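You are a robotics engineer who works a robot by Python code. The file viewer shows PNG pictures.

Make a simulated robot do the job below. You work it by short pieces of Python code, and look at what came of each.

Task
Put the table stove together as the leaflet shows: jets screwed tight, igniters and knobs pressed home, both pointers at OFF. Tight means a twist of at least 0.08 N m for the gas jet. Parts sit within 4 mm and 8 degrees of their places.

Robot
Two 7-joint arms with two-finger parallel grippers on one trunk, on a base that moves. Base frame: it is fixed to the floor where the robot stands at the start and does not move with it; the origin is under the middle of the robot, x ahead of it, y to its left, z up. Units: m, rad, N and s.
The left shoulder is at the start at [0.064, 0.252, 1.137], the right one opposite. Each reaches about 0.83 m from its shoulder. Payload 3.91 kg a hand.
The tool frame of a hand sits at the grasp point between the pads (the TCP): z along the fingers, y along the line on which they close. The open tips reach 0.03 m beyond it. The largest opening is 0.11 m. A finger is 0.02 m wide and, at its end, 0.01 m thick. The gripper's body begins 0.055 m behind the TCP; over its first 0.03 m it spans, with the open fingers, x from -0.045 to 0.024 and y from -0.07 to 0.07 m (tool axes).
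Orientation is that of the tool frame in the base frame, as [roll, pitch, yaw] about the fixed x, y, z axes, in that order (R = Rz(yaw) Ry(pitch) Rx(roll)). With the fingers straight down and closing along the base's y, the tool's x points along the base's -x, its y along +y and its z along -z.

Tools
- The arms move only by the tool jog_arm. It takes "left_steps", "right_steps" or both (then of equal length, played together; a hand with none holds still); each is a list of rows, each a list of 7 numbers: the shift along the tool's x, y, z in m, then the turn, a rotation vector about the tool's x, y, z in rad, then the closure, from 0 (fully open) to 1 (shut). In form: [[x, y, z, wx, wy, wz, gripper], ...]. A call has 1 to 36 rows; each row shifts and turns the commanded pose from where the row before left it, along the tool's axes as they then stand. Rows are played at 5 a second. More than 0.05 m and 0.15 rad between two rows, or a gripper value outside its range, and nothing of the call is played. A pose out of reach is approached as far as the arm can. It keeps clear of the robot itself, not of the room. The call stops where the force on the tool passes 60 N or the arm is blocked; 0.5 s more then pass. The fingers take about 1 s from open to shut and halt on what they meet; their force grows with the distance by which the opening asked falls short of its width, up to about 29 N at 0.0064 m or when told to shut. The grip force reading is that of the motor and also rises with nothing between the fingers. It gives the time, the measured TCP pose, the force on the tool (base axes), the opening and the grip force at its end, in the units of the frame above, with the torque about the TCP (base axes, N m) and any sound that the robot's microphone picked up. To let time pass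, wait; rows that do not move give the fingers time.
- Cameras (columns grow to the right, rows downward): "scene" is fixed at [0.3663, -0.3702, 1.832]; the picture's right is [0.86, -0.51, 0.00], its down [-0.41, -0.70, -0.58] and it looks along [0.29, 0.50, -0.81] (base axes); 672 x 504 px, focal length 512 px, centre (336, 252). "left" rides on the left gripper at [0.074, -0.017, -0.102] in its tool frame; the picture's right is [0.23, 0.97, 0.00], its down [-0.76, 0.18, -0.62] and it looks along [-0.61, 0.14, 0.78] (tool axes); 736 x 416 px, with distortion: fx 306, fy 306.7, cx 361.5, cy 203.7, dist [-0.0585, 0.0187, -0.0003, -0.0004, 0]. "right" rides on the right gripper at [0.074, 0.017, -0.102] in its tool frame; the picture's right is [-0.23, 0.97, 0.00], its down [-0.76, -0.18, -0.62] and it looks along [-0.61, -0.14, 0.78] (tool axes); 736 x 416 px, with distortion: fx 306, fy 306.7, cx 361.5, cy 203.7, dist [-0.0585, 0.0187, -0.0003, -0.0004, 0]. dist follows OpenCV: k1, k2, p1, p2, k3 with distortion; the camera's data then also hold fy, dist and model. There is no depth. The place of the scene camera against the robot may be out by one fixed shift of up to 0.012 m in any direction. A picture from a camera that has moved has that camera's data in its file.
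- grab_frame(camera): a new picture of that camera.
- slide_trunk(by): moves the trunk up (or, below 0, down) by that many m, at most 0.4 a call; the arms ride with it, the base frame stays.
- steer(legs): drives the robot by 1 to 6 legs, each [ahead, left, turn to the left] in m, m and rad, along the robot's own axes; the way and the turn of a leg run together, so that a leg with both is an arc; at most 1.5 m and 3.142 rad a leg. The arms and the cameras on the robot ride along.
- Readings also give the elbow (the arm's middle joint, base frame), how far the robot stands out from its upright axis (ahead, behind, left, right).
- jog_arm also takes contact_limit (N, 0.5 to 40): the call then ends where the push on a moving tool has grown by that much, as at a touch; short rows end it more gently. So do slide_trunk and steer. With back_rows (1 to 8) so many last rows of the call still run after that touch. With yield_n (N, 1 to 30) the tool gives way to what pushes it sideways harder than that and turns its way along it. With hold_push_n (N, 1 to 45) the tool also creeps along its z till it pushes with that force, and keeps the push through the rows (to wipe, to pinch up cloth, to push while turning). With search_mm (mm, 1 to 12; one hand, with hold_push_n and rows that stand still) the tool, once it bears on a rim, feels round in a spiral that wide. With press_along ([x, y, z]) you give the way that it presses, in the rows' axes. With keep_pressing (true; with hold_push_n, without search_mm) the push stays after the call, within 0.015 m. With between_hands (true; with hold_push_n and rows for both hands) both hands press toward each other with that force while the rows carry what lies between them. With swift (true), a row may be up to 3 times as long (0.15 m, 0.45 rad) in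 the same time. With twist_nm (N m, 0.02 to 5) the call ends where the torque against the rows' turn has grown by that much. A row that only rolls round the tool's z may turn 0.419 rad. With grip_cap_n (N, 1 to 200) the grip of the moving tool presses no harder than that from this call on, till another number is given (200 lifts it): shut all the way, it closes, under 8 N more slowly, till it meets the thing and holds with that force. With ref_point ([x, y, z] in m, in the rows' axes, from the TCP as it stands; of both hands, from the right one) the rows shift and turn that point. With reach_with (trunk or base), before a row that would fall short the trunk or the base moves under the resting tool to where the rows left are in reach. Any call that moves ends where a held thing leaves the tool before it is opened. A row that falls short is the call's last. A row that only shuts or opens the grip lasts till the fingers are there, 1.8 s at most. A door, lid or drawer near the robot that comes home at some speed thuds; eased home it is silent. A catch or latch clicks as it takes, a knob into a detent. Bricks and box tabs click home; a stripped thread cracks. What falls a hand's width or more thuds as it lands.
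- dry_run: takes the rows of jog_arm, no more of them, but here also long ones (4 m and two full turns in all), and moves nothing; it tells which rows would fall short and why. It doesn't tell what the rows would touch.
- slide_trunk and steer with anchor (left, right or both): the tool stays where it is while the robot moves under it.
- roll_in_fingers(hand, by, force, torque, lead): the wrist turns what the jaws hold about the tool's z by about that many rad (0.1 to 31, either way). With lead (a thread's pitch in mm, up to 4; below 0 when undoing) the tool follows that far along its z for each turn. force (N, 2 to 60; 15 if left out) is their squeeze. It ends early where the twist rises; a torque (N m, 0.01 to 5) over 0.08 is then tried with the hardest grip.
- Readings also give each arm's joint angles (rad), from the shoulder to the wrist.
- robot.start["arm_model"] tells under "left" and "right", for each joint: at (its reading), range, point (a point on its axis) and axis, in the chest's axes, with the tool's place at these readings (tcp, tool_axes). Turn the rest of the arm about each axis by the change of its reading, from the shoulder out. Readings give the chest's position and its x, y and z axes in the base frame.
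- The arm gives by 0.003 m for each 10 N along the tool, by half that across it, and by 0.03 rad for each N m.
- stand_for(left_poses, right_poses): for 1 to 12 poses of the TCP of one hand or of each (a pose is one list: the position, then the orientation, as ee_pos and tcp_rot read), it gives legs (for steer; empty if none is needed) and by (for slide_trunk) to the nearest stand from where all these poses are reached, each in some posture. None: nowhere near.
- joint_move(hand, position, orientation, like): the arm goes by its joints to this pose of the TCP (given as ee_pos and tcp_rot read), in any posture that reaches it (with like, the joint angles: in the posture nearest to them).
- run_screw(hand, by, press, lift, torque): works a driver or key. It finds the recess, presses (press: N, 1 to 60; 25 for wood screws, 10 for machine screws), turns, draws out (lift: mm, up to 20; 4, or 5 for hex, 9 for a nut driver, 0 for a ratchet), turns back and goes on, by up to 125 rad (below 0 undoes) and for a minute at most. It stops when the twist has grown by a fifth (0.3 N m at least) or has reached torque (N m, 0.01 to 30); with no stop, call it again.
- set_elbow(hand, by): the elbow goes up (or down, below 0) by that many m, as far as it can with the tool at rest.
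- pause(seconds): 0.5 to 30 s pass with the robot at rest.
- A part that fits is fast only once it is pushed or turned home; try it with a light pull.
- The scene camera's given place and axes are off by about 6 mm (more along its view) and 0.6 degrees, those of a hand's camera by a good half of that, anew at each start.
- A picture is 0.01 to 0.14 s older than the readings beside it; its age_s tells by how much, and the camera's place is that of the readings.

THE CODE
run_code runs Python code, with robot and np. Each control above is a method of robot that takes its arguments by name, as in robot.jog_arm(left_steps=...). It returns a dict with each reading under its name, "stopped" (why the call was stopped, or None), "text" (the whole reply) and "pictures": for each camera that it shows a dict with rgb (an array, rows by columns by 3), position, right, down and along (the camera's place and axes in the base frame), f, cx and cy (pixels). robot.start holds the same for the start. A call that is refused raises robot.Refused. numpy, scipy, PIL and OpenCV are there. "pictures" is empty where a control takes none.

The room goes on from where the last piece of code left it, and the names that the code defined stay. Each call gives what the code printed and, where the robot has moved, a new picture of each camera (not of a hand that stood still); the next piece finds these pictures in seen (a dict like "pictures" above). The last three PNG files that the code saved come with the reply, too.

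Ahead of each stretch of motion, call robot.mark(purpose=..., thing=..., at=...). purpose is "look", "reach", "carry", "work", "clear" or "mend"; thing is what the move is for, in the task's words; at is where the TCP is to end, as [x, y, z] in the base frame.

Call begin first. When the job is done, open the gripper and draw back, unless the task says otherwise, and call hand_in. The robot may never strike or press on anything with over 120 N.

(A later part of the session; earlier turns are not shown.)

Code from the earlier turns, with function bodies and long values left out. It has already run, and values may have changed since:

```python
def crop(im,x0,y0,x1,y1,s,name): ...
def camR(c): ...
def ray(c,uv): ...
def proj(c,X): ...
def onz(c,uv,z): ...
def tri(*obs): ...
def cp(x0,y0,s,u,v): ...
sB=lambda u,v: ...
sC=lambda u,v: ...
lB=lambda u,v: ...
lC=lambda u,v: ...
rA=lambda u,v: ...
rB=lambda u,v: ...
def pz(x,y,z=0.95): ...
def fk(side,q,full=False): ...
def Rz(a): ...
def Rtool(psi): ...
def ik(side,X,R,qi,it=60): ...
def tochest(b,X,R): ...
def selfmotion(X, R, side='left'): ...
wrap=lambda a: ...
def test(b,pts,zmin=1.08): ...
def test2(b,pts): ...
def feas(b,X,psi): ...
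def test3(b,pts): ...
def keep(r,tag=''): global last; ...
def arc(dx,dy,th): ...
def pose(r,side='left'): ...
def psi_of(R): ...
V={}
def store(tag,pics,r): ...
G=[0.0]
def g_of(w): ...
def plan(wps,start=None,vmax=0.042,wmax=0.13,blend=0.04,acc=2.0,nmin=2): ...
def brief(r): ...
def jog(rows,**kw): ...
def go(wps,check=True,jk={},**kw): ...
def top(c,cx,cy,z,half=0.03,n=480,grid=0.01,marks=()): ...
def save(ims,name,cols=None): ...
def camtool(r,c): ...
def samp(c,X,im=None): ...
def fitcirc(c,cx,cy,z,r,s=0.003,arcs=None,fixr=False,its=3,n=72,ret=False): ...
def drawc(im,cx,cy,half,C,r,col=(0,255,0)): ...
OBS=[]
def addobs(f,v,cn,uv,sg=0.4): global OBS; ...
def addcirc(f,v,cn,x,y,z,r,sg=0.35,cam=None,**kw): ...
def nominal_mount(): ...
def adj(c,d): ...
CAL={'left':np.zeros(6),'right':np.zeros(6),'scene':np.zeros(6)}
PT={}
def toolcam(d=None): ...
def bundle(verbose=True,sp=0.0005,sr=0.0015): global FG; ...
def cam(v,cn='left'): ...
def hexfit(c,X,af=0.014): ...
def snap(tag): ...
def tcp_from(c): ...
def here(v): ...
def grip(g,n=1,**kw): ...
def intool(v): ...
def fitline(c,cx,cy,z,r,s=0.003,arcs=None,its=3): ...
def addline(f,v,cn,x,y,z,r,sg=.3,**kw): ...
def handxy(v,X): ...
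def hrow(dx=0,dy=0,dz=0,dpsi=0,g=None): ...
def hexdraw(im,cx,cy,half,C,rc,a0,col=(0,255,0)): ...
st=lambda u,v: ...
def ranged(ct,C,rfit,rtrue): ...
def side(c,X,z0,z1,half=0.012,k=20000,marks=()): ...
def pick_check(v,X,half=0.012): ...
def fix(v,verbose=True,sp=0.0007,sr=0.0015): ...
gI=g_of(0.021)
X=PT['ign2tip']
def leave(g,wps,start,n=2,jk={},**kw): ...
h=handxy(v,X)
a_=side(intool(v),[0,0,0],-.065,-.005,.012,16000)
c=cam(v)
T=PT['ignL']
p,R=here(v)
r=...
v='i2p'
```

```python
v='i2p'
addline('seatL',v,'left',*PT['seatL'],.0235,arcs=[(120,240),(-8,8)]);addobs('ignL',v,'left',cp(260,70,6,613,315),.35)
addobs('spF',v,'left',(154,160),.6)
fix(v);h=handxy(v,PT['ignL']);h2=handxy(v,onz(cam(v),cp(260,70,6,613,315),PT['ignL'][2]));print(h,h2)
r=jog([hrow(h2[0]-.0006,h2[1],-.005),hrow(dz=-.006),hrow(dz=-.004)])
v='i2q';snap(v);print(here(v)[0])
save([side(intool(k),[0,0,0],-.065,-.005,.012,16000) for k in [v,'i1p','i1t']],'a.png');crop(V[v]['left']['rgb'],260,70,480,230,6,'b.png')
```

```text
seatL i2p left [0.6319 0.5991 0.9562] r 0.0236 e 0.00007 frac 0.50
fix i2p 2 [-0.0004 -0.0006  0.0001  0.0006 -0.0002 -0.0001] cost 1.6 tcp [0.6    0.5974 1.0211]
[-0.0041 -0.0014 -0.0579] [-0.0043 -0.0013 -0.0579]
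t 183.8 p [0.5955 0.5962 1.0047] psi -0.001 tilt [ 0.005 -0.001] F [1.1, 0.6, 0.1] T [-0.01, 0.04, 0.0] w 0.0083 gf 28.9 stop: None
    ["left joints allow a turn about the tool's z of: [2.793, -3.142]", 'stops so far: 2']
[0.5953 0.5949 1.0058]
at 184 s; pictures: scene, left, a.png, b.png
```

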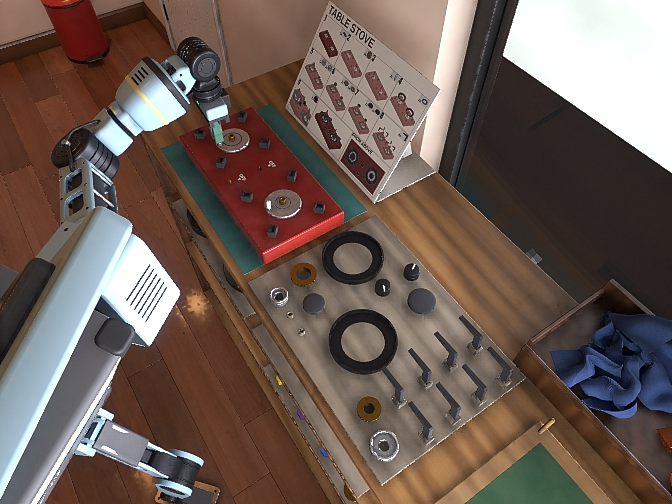

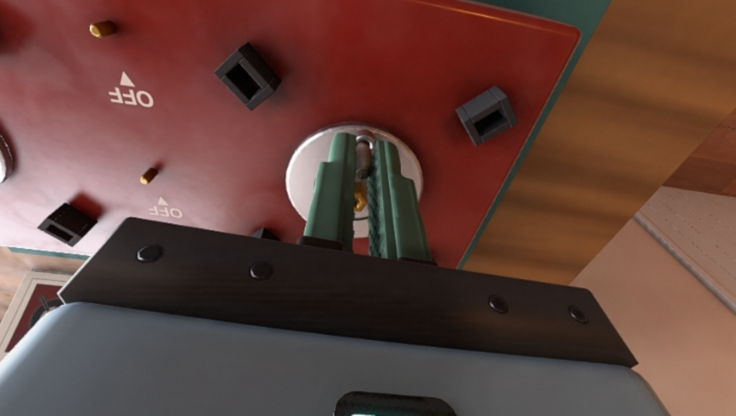

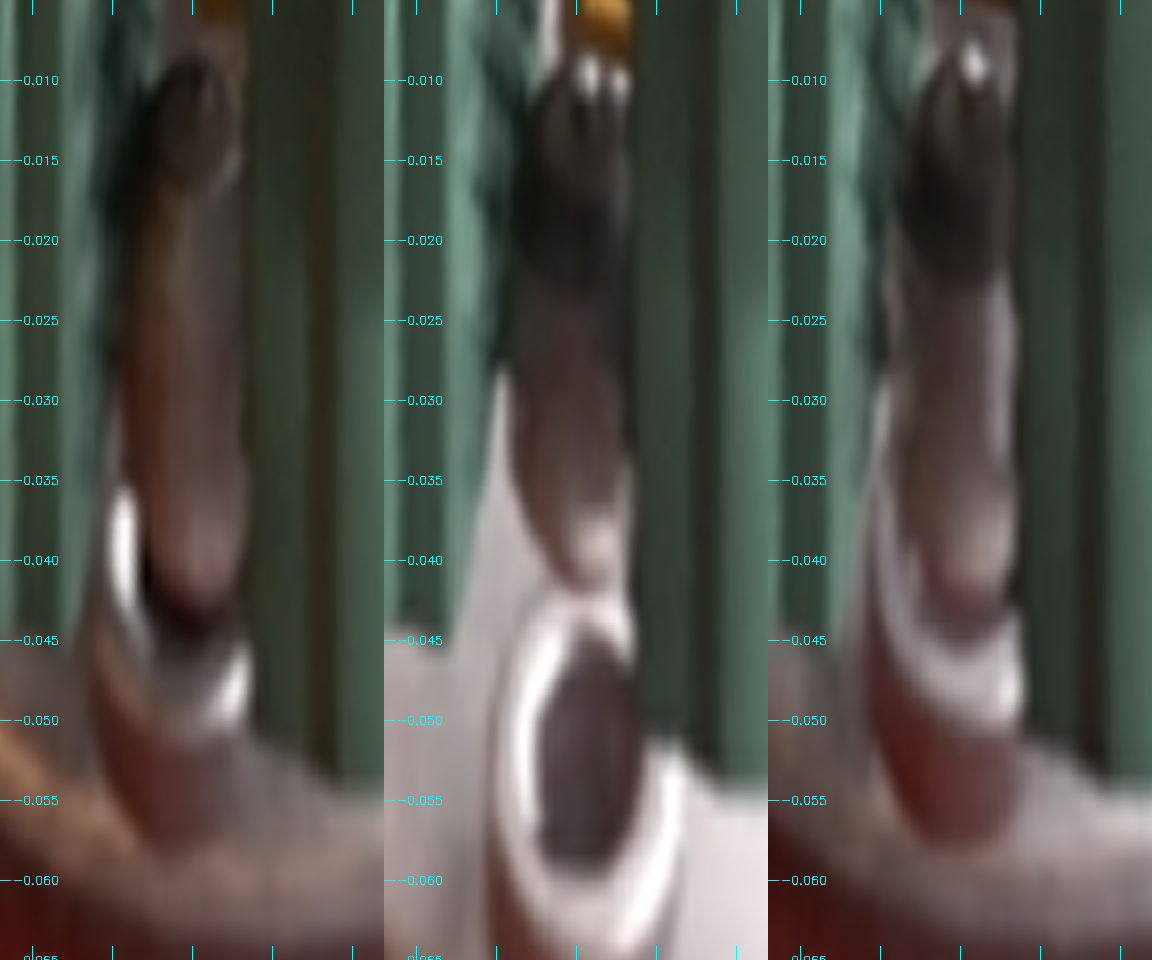

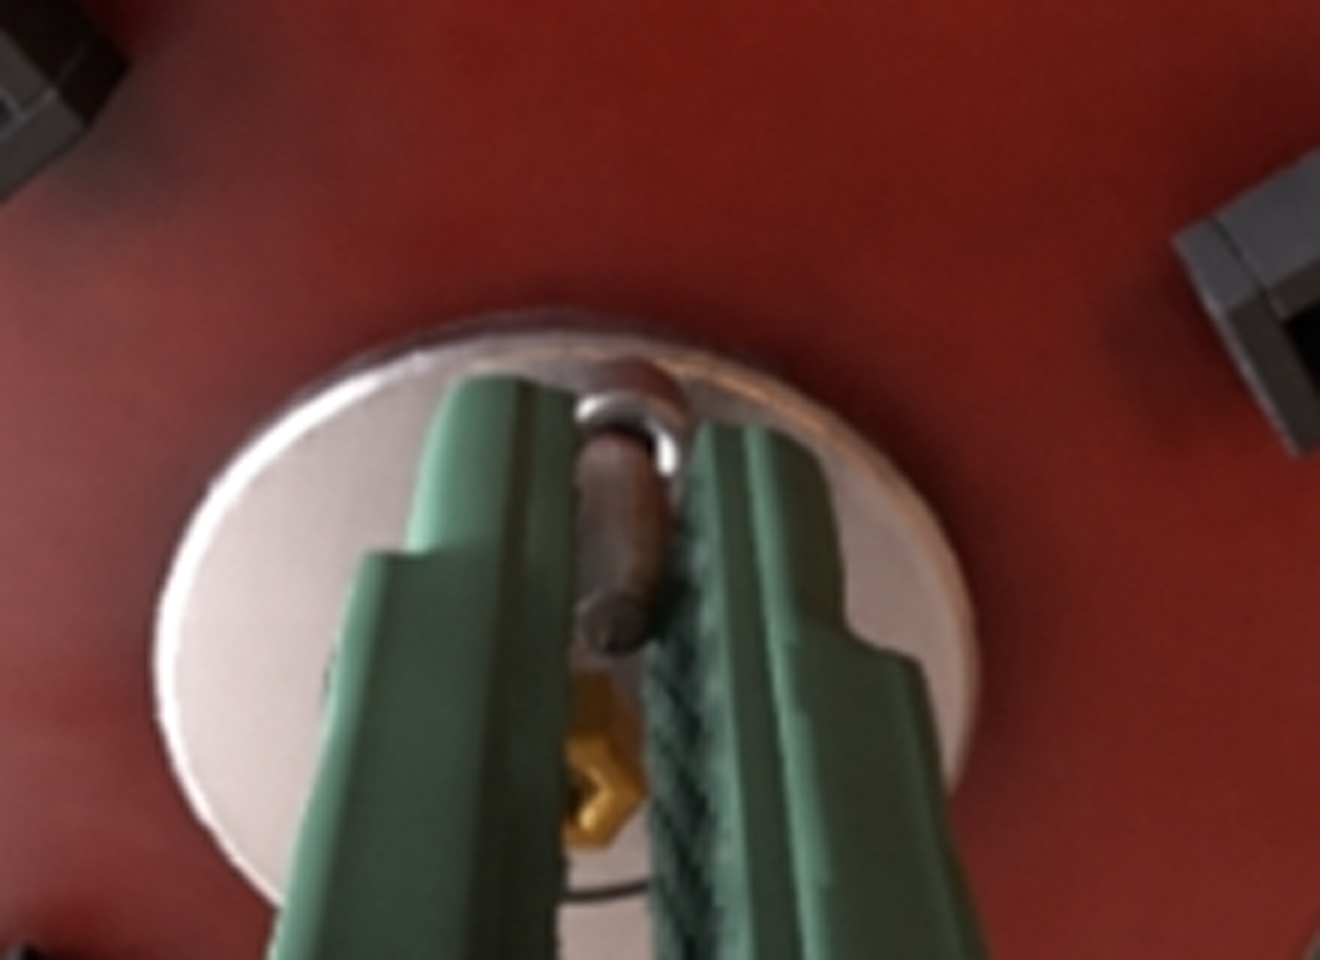

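```python
ims=[]
for v,z in [('i1t',-.0452),('i2q',-.049)]:
    ct=intool(v);ims.append(drawc(top(ct,.035,0,z,.05,700,.01),.035,0,.05,[.0355,.0024],.0405))
save(ims,'a.png')
ims=[]
for v in ['sR1','i1p','i2p','i2q','sL3','sR4']: ims.append(top(cam(v),.635,.475,.9505,.07,460,.01))
save(ims,'b.png',3)
```

```text
at 184 s; pictures: a.png, b.png
```

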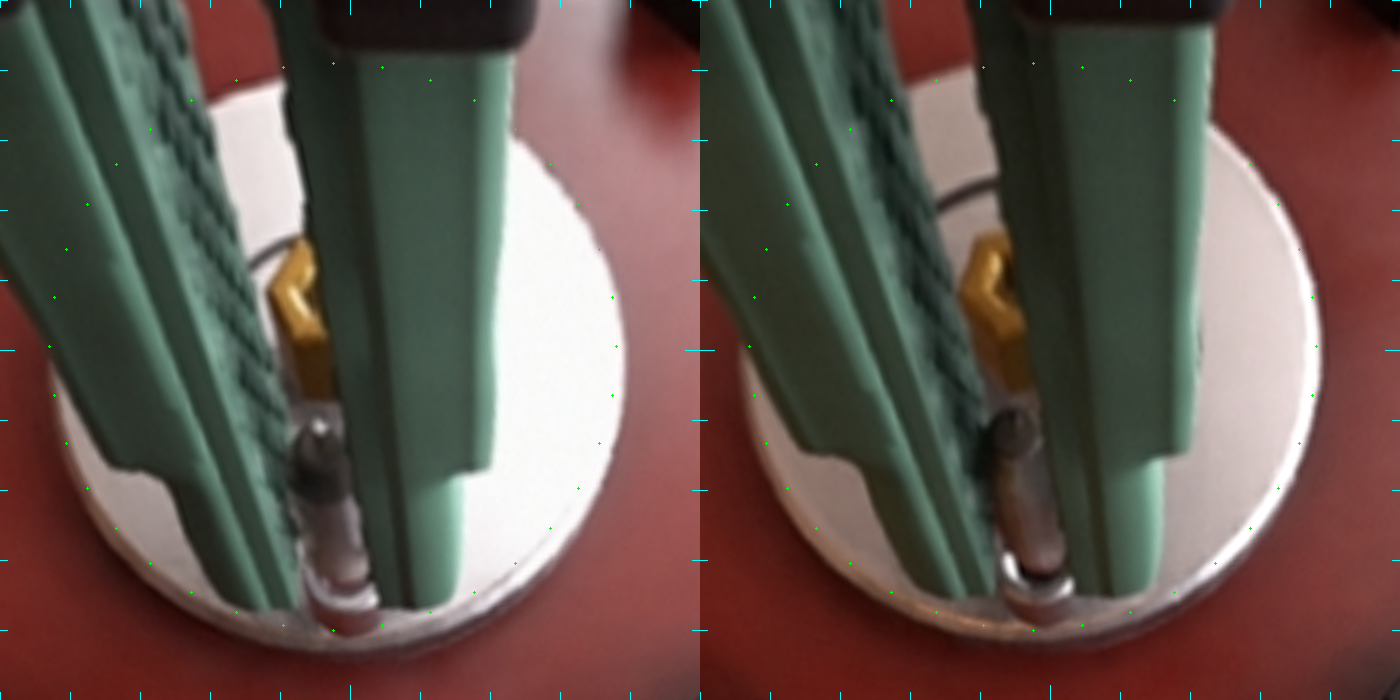

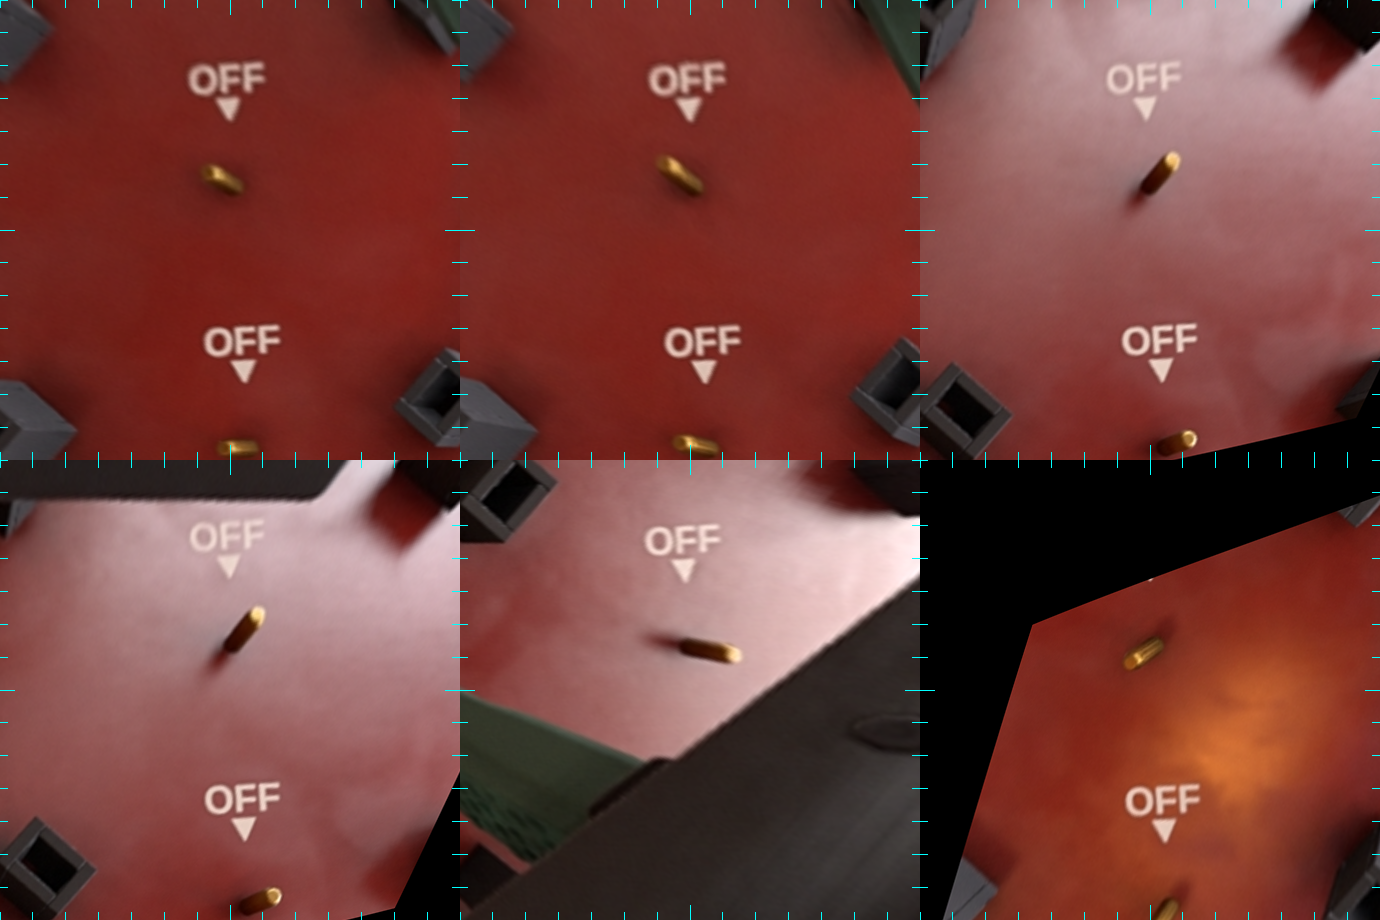

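```python
robot.mark(purpose='work',thing='igniter',at=[0.596,0.596,0.996])
r=jog([hrow()]*4,hold_push_n=22,search_mm=2.5)
v='i2u';snap(v);print(here(v)[0]);save([side(intool(k),[0,0,0],-.065,-.005,.012,16000) for k in ['i1u',v]],'a.png')
assert 'snap' in r['text']
F=np.array(r['left_ft_force'])
r=jog([hrow(F[0]*.00012,F[1]*.00012,.0015),hrow(dz=.001+max(0,F[2])*.0002),hrow(),hrow(),hrow()])
```

```text
t 187.4 p [0.5952 0.5973 0.997 ] psi -0.007 tilt [-0.001  0.008] F [-4.3, -1.2, 1.3] T [-0.04, 0.12, 0.01] w 0.0083 gf 29.1 stop: stopped in row 4 (left hand): it sank and bears again, or is held from two sides; the commanded pose is now the measured one
    ["left joints allow a turn about the tool's z of: [2.793, -3.142]", 'the left tool went since the first touch: [0.0004, 0.0005, -0.0048]', 'heard: snap', 'stops so far: 2', 'stopped in row 4 (left hand): it sank and bears again, or is held from two sides; the commanded pose is now the measured one']
[0.5966 0.5972 0.9958]
t 188.5 p [0.595  0.5972 0.997 ] psi -0.005 tilt [0.002 0.001] F [-1.1, -0.7, -5.3] T [-0.04, 0.03, 0.01] w 0.0083 gf 28.8 stop: None
    ["left joints allow a turn about the tool's z of: [2.793, -3.142]", 'stops so far: 2']
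at 189 s; pictures: scene, left, a.png
```

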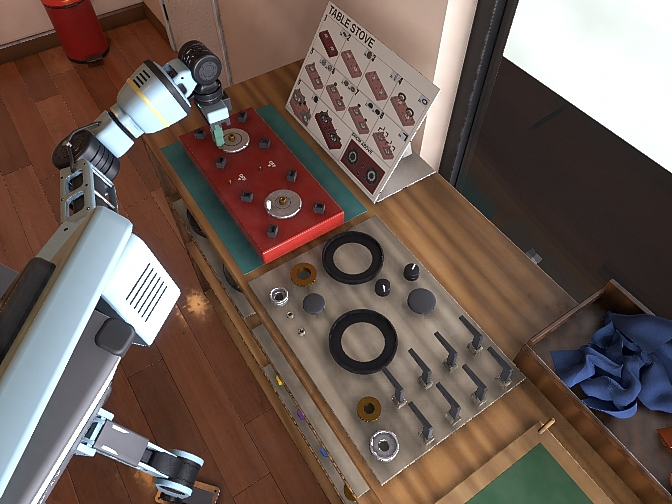

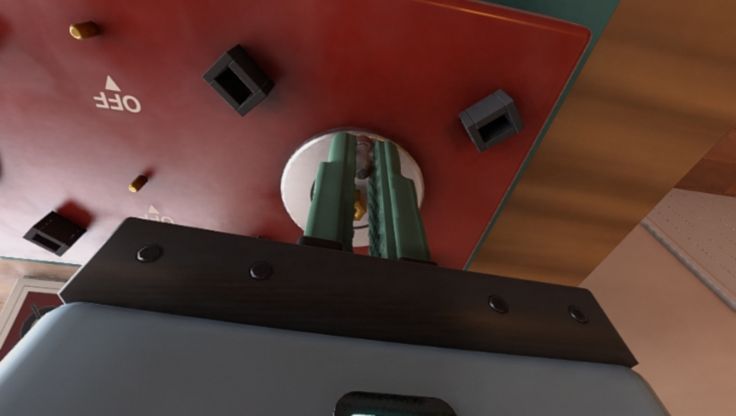

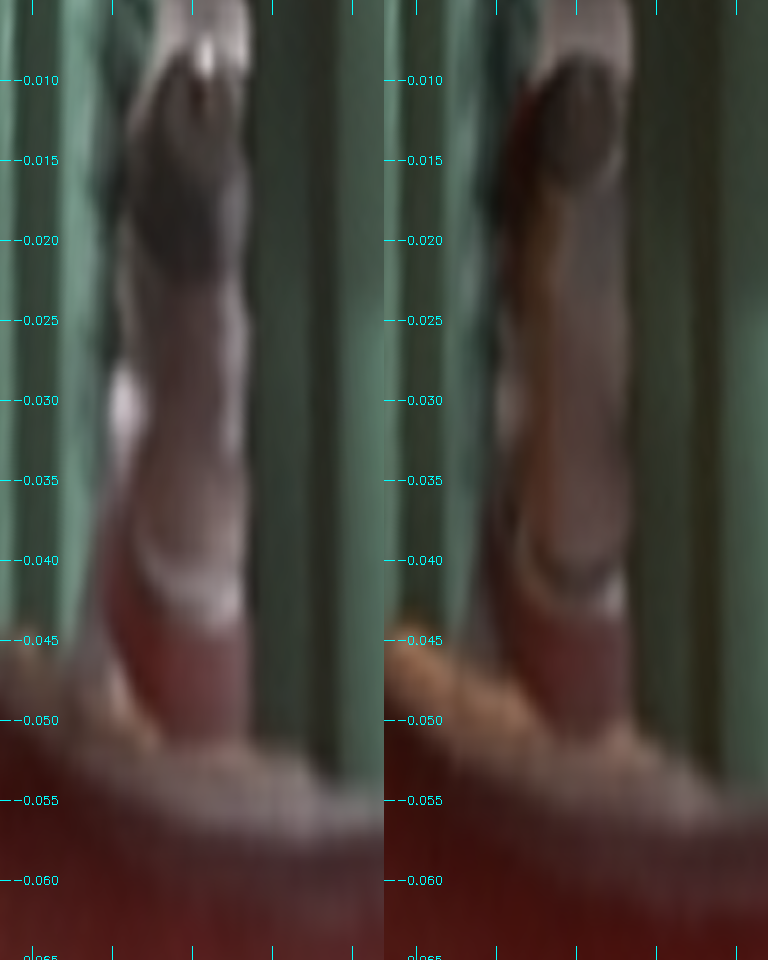

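```python
ims=[]
for v,k in [('sR1','ringA'),('i1p','ringA'),('j1h2','ringB'),('mid2','ringB')]:
    for z in [.918,.922]:
        c=cam(v);o=c['position'];a=np.degrees(np.arctan2(PT[k][1]-o[1],PT[k][0]-o[0]))
        print(v,k,z,PT[k],fitcirc(c,*PT[k][:2],z,.067,s=.003,arcs=[(a-80,a+80)]))
    ims.append(drawc(drawc(top(cam(v),*PT[k][:2],.92,.08,640),*PT[k][:2],.08,PT[k],.067),*PT[k][:2],.08,PT[k],.0635))
save(ims,'a.png',2)
```

```text
sR1 ringA 0.918 [0.7208 0.1663 0.911 ] (array([0.7211, 0.1658, 0.918 ]), 0.06425720114281273, 0.0003035504147340315, 0.75)
sR1 ringA 0.922 [0.7208 0.1663 0.911 ] (array([0.7196, 0.1676, 0.922 ]), 0.06669117052277397, 0.00016100369816918203, 0.9375)
i1p ringA 0.918 [0.7208 0.1663 0.911 ] (array([0.7215, 0.1655, 0.918 ]), 0.06482169096893328, 0.00025297789314993047, 0.71875)
i1p ringA 0.922 [0.7208 0.1663 0.911 ] (array([0.7193, 0.1677, 0.922 ]), 0.06704025492199601, 0.00021803833081127794, 0.6875)
j1h2 ringB 0.918 [ 0.6345 -0.0141  0.9104] (array([ 0.635 , -0.0145,  0.918 ]), 0.06444803747390676, 0.00016080934471285335, 0.78125)
j1h2 ringB 0.922 [ 0.6345 -0.0141  0.9104] (array([ 0.6326, -0.0133,  0.922 ]), 0.06662209022389455, 0.00017480407995656977, 0.78125)
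mid2 ringB 0.918 [ 0.6345 -0.0141  0.9104] (array([ 0.6352, -0.0128,  0.918 ]), 0.06594191385408539, 0.0002544294159004812, 0.8125)
mid2 ringB 0.922 [ 0.6345 -0.0141  0.9104] (array([ 0.6328, -0.0115,  0.922 ]), 0.06694457933273236, 0.00022809698697495717, 0.71875)
at 189 s; pictures: a.png
```

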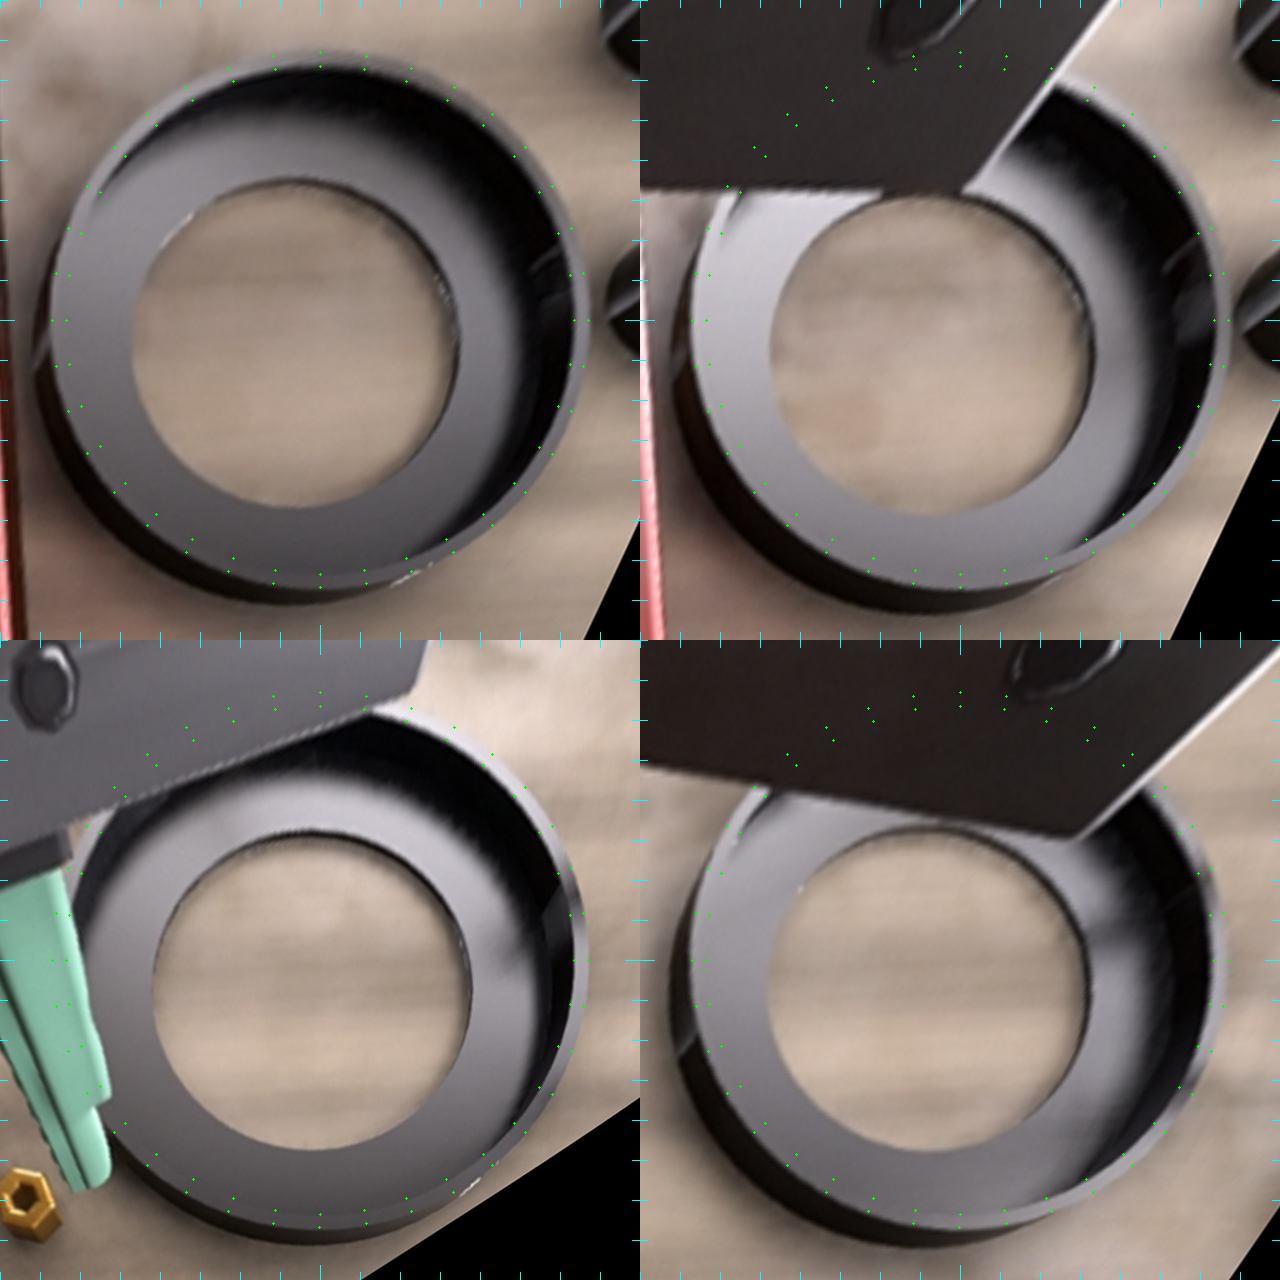

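```python
RR=0.0655
def ringgrip(C,psi): return np.array([C[0]+RR*np.sin(psi),C[1]-RR*np.cos(psi)])
robot.mark(purpose='clear',thing='igniter',at=[0.595,0.597,1.045])
r=grip(gI);snap('i2o');p,R=here('i2o')
psi=-0.785;X=ringgrip(PT['ringA'],psi)
robot.mark(purpose='reach',thing='drip ring',at=[X[0],X[1],0.968])
r=go([((p[0],p[1],1.05),None,None),((X[0],X[1]+.01,1.03),psi,None),((X[0],X[1],0.968),psi,None)],start=(p,R))
v='rAh';snap(v);c=cam(v)
addcirc('ringA',v,'left',*PT['ringA'],.0425,s=.003,cam=c);addcirc('ringB',v,'left',*PT['ringB'],.0425,s=.003,cam=c);fix(v)
print(handxy(v,PT['ringA']))
save([drawc(top(intool(v),0.0,.05,-.968+.9195,.09,800),0,.05,.09,handxy(v,PT['ringA']),.0675)],'a.png')
save(side(intool('i2o'),[0,0,0],-.065,-.005,.012,16000),'b.png')
```

```text
t 189.5 p [0.5949 0.5972 0.9971] psi -0.005 tilt [ 0.002 -0.   ] F [-0.1, 0.3, 0.7] T [-0.01, 0.02, 0.0] w 0.0205 gf 0.0 stop: None
    ["left joints allow a turn about the tool's z of: [2.793, -3.142]", 'stops so far: 2']
t 193.1 p [0.6771 0.1204 0.9673] psi -0.785 tilt [0.008 0.   ] F [-0.3, -0.5, -0.3] T [0.01, 0.01, 0.05] w 0.0205 gf 0.0 stop: None
    ["left joints allow a turn about the tool's z of: [3.316, -2.443]", 'stops so far: 2']
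ringA rAh left [0.7211 0.1678 0.911 ] r 0.0425 e 0.00010 frac 0.79
ringB rAh left [ 0.6354 -0.0128  0.9104] r 0.0424 e 0.00014 frac 0.89
fix rAh 2 [-0.0012  0.0002 -0.0001 -0.0001 -0.0012  0.0008] cost 2.3 tcp [0.6764 0.1208 0.9679]
[-0.0003  0.0633 -0.0572]
at 193 s; pictures: scene, left, a.png, b.png
```

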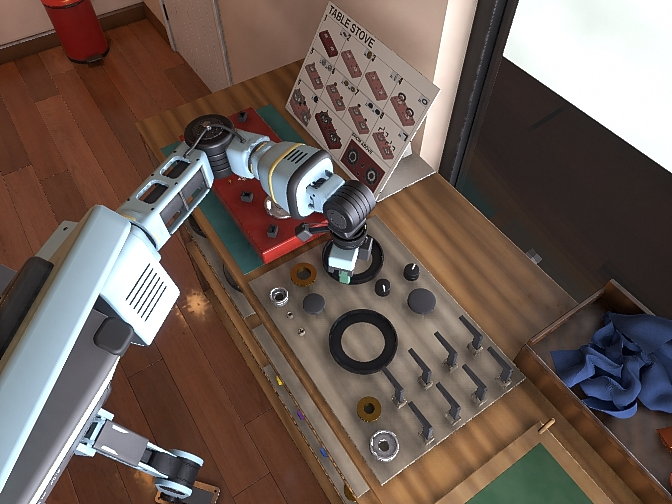

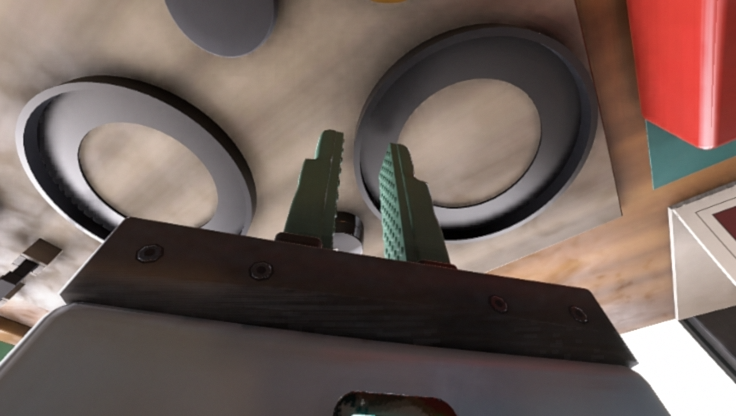

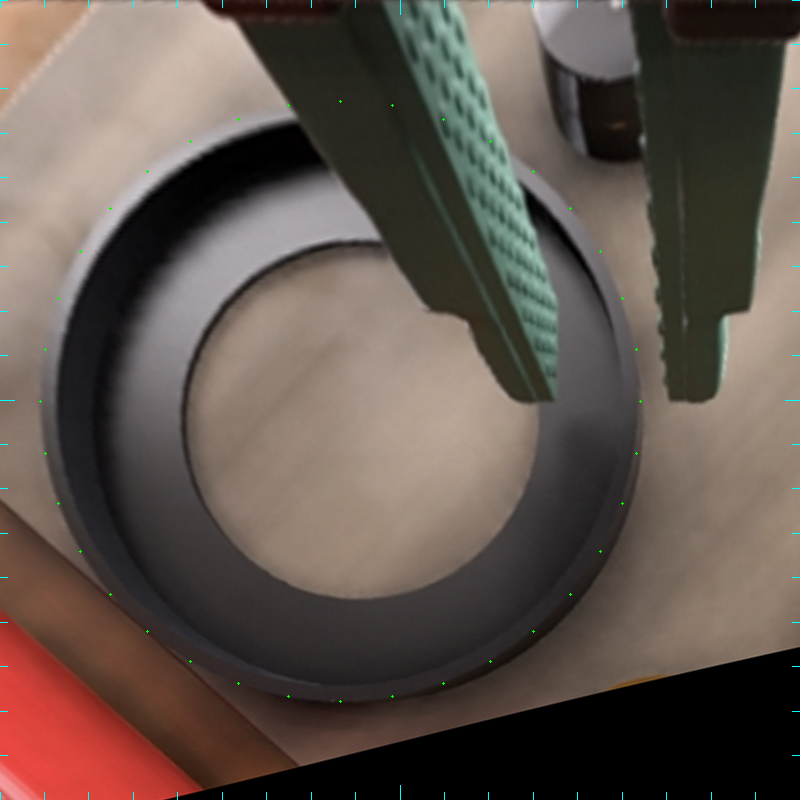

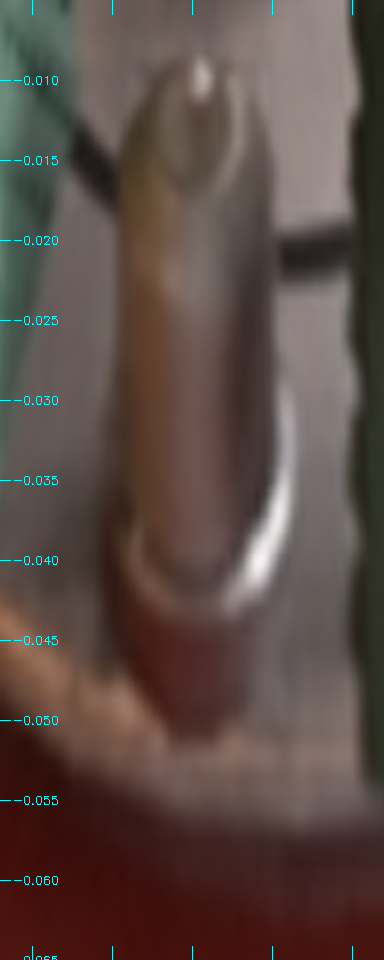

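```python
r=go([((X[0],X[1],0.955),psi,None),((X[0],X[1],0.9425),psi,None)],start=here('rAh'),vmax=0.012)
v='rAg';snap(v);c=cam(v)
addcirc('ringA',v,'left',*PT['ringA'],.0425,s=.003,cam=c);addcirc('ringB',v,'left',*PT['ringB'],.0425,s=.003,cam=c);fix(v)
h=handxy(v,PT['ringA']);print(h)
assert not r['stopped'] and abs(r['left_ft_force'][2])<3 and abs(h[1]-RR)<.003
r=grip(1.0);snap('rAc')
assert 0.001<r['left_gripper_width']<0.008
print(fitcirc(intool('rAc'),0,RR,h[2],.0425,s=.004))
p,R=here(v);psi=0.06;T=ringgrip(PT['seatR'],psi)
robot.mark(purpose='carry',thing='drip ring',at=[T[0],T[1],1.032])
r=go([((p[0],p[1],1.04),None,None),((T[0],T[1],1.045),psi,None),((T[0],T[1],1.032),psi,None)],start=(p,R),vmax=0.035,blend=0.03)
v='rAp';snap(v);ct=intool(v)
print(fitcirc(ct,0,RR,h[2],.0425,s=.004),fitcirc(ct,0,RR,h[2]+.0085,.0675,s=.003,arcs=[(20,170)]))
save([top(intool('rAc'),0.0,.06,h[2],.08,700),top(ct,0.0,.06,h[2],.08,700)],'a.png')
```

```text
t 194.4 p [0.6733 0.1207 0.9444] psi -0.782 tilt [-0.005 -0.003] F [0.6, 1.0, -0.1] T [-0.03, 0.01, -0.02] w 0.0205 gf 0.1 stop: None
    ["left joints allow a turn about the tool's z of: [3.316, -2.443]", 'stops so far: 2']
ringA rAg left [0.721  0.1663 0.911 ] r 0.0423 e 0.00011 frac 0.81
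ringB rAg left [ 0.6351 -0.014   0.9104] r 0.0423 e 0.00018 frac 0.83
fix rAg 2 [-0.0002 -0.0002 -0.0004  0.0002 -0.0003  0.0004] cost 0.4 tcp [0.6738 0.1202 0.9426]
[ 0.0005  0.0659 -0.0315]
t 195.0 p [0.6732 0.1208 0.9443] psi -0.782 tilt [-0.005 -0.003] F [-1.1, 0.5, 0.9] T [-0.01, 0.0, 0.05] w 0.0031 gf 28.6 stop: None
    ["left joints allow a turn about the tool's z of: [3.316, -2.443]", 'stops so far: 2']
(array([ 0.0004,  0.0648, -0.0315]), 0.04226966343426053, 0.00013425836040699066, 0.8888888888888888)
t 197.8 p [0.6483 0.282  1.0322] psi 0.052 tilt [ 0.001 -0.002] F [-0.4, 0.5, 0.0] T [-0.11, 0.02, 0.03] w 0.0033 gf 29.1 stop: None
    ["left joints allow a turn about the tool's z of: [3.84, -2.094]", 'stops so far: 2']
(array([-0.0002,  0.0643, -0.0315]), 0.04170449382652893, 0.00019820383423213225, 0.7083333333333334) (array([-0.0004,  0.0638, -0.023 ]), 0.0662563877135771, 0.00011850058956625747, 1.0)
at 198 s; pictures: scene, left, a.png
```

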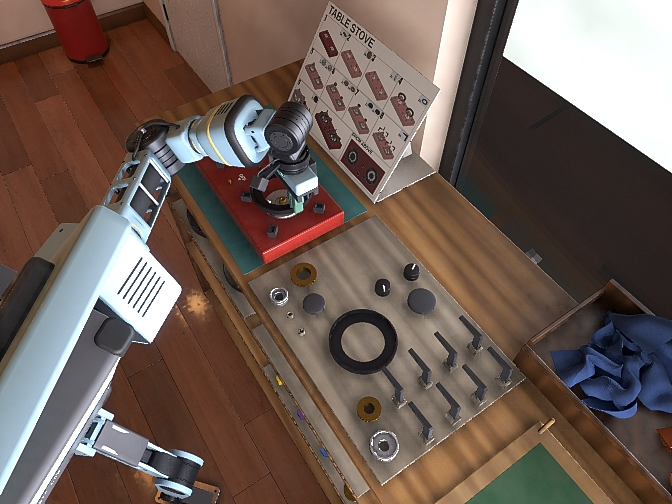

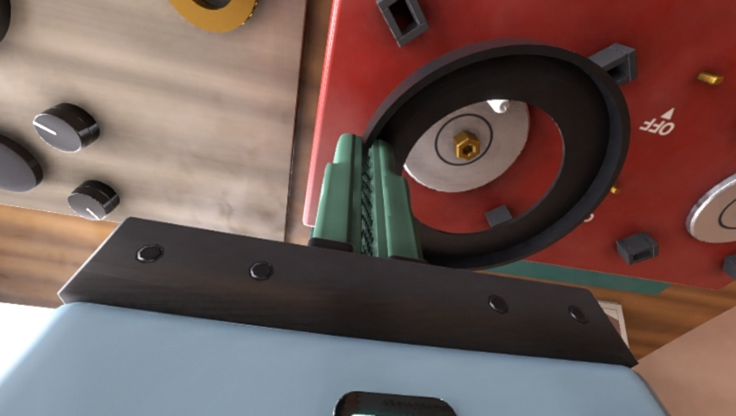

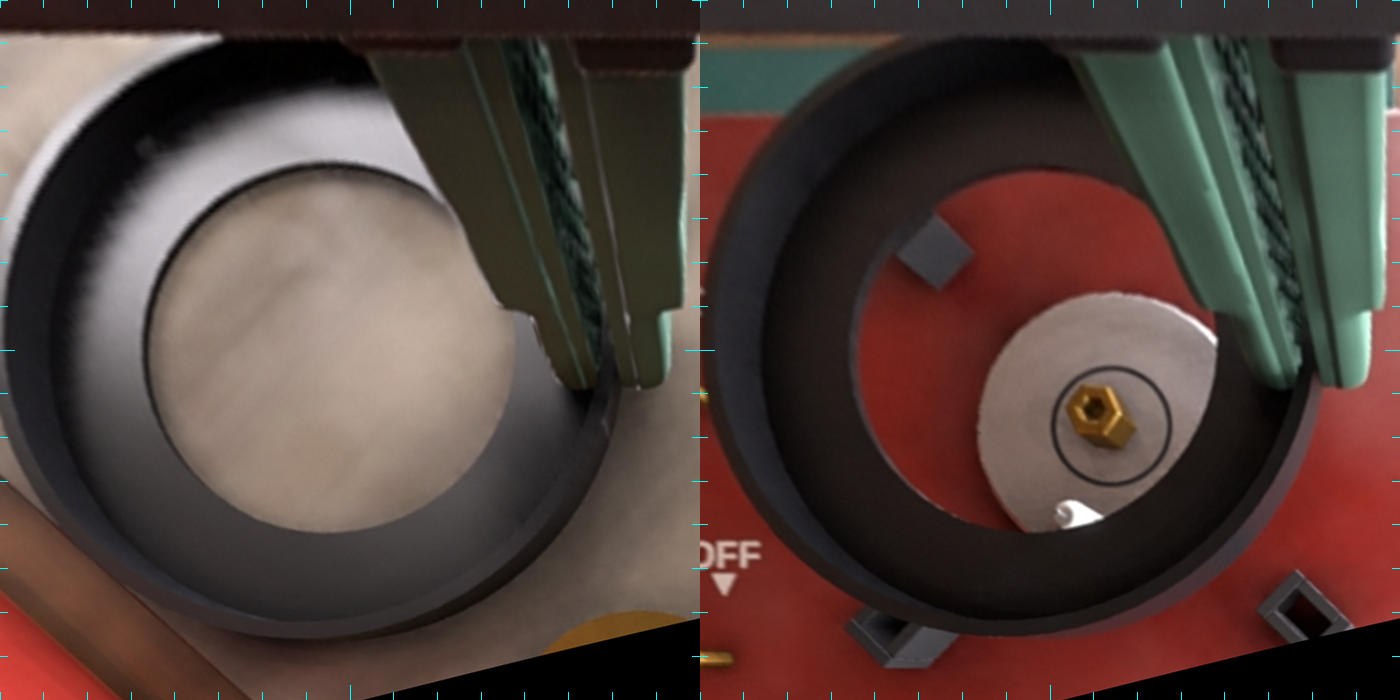

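```python
ZS=0.9505
def blob(c,x,y,z,half=0.0048):
    for it in range(3):
        n=48;t=(np.arange(n)-(n-1)/2)*(2*half/n)
        Xg=np.stack([x+t[:,None]+0*t[None],y+t[None]+0*t[:,None],np.full((n,n),z)],-1)
        uv=proj(c,Xg)
        if uv[...,0].min()<1 or uv[...,0].max()>734 or uv[...,1].min()<1 or uv[...,1].max()>414: return None
        g=samp(c,Xg)[...,1];bg=np.median(g);pk=np.percentile(g,97)
        if pk-bg<18: return None
        w=np.clip((g-bg)/(pk-bg)*2.5-.75,0,1)
        lab,nl=__import__('scipy.ndimage',fromlist=['label']).label(w>0.05)
        k=np.argmax([w[(lab==i+1)][:].sum()/(1+((np.array(np.nonzero(lab==i+1)).mean(1)-n/2)**2).sum()/60) for i in range(nl)])+1
        w=w*(lab==k);x,y=(Xg[...,:2]*w[...,None]).sum((0,1))/w.sum();ar=w.sum()*(2*half/n)**2*1e6
    return np.array([x,y,z]),ar
PT.setdefault('offF',np.array([.6722,.4755,ZS]));PT.setdefault('offN',np.array([.5925,.4707,ZS]))
def addoff(v,verbose=False):
    c=cam(v)
    for f in ['offF','offN']:
        b=blob(c,*PT[f])
        if b is not None and 17<b[1]<36 and np.linalg.norm(b[0]-PT[f])<0.003:
            addobs(f,v,'left',proj(c,b[0]),.3)
            if verbose: print(f,v,b[0],round(b[1],1))
OBS=[o for o in OBS if o[0]!='spF']
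for v in ['sR1','sR4','sR5','sL3','sL4','sL5','i1p','i1t','i1u','i2p','i2q','i2u','mid1','mid2','rAp']: addoff(v,True)
addline('seatR','rAp','left',*PT['seatR'],.0177,arcs=[(90,330)])
OBS=[o for o in OBS if not (o[0]=='baseS' and o[1]=='i2c') and not (o[0]=='capL' and o[1]=='st1')]
bundle(False);print({k:PT[k] for k in ['offF','offN','seatR','seatL','ignR','ignL']},CAL['left'])
print(here('rAp')[0],handxy('rAp',PT['seatR']))
```

```text
offF sR1 [0.6726 0.4754 0.9505] 25.2
offN sR1 [0.5928 0.4708 0.9505] 27.8
offN sR4 [0.5931 0.4706 0.9505] 27.6
offN sR5 [0.5926 0.4703 0.9505] 25.6
offF sL3 [0.6723 0.4767 0.9505] 25.6
offF sL4 [0.6726 0.4757 0.9505] 26.8
offF sL5 [0.6724 0.4759 0.9505] 26.3
offF i1p [0.6725 0.4752 0.9505] 25.7
offN i1p [0.5927 0.4706 0.9505] 28.1
offF i1t [0.671  0.4753 0.9505] 25.9
offN i1t [0.5915 0.4705 0.9505] 28.2
offF i1u [0.6723 0.4733 0.9505] 25.0
offN i1u [0.5932 0.4687 0.9505] 28.0
offF i2p [0.6729 0.4763 0.9505] 24.9
offN i2p [0.5932 0.4715 0.9505] 28.2
offF i2q [0.6735 0.4752 0.9505] 24.1
offN i2q [0.5936 0.4706 0.9505] 28.3
offF i2u [0.673  0.4767 0.9505] 23.9
offN i2u [0.5934 0.4721 0.9505] 27.8
offF mid1 [0.6724 0.4757 0.9505] 23.2
offN mid1 [0.5925 0.4708 0.9505] 25.8
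offF mid2 [0.6725 0.4755 0.9505] 22.1
offN rAp [0.5942 0.4725 0.9505] 28.0
seatR rAp left [0.6474 0.3495 0.9562] r 0.0179 e 0.00000 frac 1.00
{'offF': array([0.6727, 0.4757, 0.9502]), 'offN': array([0.5929, 0.4711, 0.9502]), 'seatR': array([0.6457, 0.3488, 0.9561]), 'seatL': array([0.6309, 0.5986, 0.9561]), 'ignR': array([0.6109, 0.3464, 0.9622]), 'ignL': array([0.5959, 0.5963, 0.9628])} [ 0.0007  0.0011  0.0002 -0.0019 -0.0057  0.0018]
[0.6485 0.2818 1.0321] [ 0.0008  0.067  -0.0761]
at 198 s; pictures: none, as the robot has not moved
```

```python
robot.mark(purpose='carry',thing='drip ring',at=[0.649,0.284,0.986])
r=jog([hrow(.0004,.002,-.004)]+[hrow(dz=-.005)]*6,contact_limit=3)
v='rAq';snap(v);addline('seatR',v,'left',*PT['seatR'],.0177,arcs=[(60,330)]);addoff(v,True);fix(v);h=handxy(v,PT['seatR']);print(h)
save([drawc(top(intool(v),0.0,.06,-.0325,.08,700),0,.06,.08,h,.041)],'a.png')
```

```text
t 199.6 p [0.6496 0.2862 0.9961] psi 0.052 tilt [ 0.001 -0.002] F [0.2, -0.3, -2.5] T [-0.08, -0.01, 0.01] w 0.0033 gf 29.0 stop: None
    ["left joints allow a turn about the tool's z of: [3.84, -2.094]", 'stops so far: 2']
seatR rAq left [0.6469 0.3485 0.9561] r 0.0177 e 0.00000 frac 1.00
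offF rAq [0.674  0.4751 0.9502] 25.7
fix rAq 2 [ 0.0005 -0.0007 -0.0006  0.0004  0.0011 -0.0004] cost 1.5 tcp [0.6496 0.2851 0.9972]
[-0.0006  0.0638 -0.0412]
at 200 s; pictures: scene, left, a.png
```

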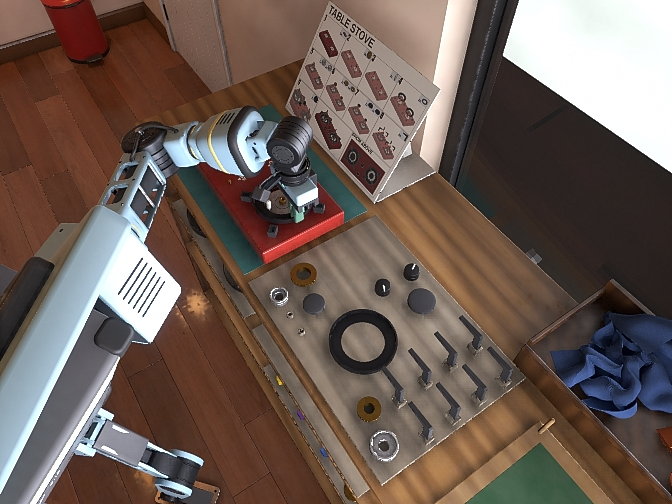

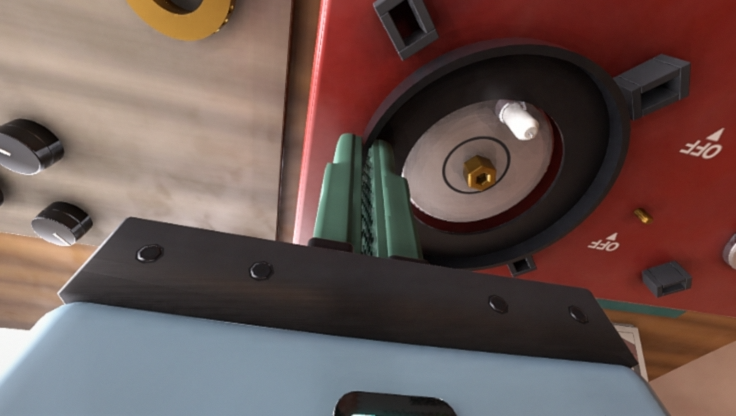

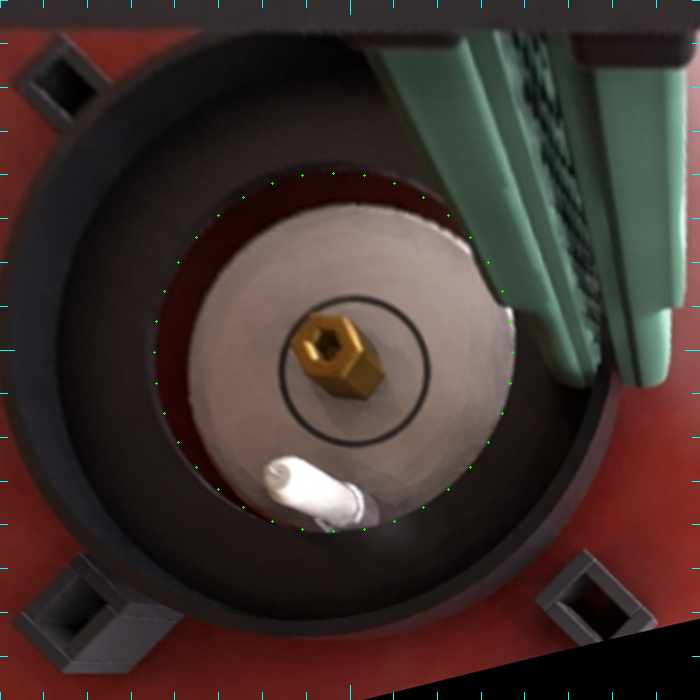

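```python
r=jog([hrow(-.0007,-.0007,-.002)]+[hrow(dz=-.002)]*7,contact_limit=4)
v='rAt';snap(v);addline('seatR',v,'left',*PT['seatR'],.0177,arcs=[(60,330)]);addoff(v,True);fix(v);h=handxy(v,PT['seatR']);print(h)
save([top(cam(v),*PT['seatR'][:2],.9545,.08,700)],'a.png')
```

```text
t 201.9 p [0.6488 0.2844 0.9849] psi 0.054 tilt [ 0.001 -0.003] F [0.5, 0.5, -0.1] T [-0.01, -0.1, 0.03] w 0.0029 gf 29.0 stop: stopped in row 8 (left hand): the force on the tool changed by as much as was asked; the commanded pose now lies on the row's line, as far along as the tool got
    ["left joints allow a turn about the tool's z of: [3.84, -2.094]", 'stops so far: 2', "stopped in row 8 (left hand): the force on the tool changed by as much as was asked; the commanded pose now lies on the row's line, as far along as the tool got"]
seatR rAt left [0.6454 0.3492 0.9561] r 0.0176 e 0.00001 frac 0.96
offF rAt [0.6723 0.4753 0.9502] 25.7
fix rAt 2 [-0.0005  0.0002 -0.0002 -0.0003  0.0002  0.0001] cost 0.6 tcp [0.6491 0.284  0.9846]
[-0.      0.0648 -0.0286]
at 202 s; pictures: scene, left, a.png
```

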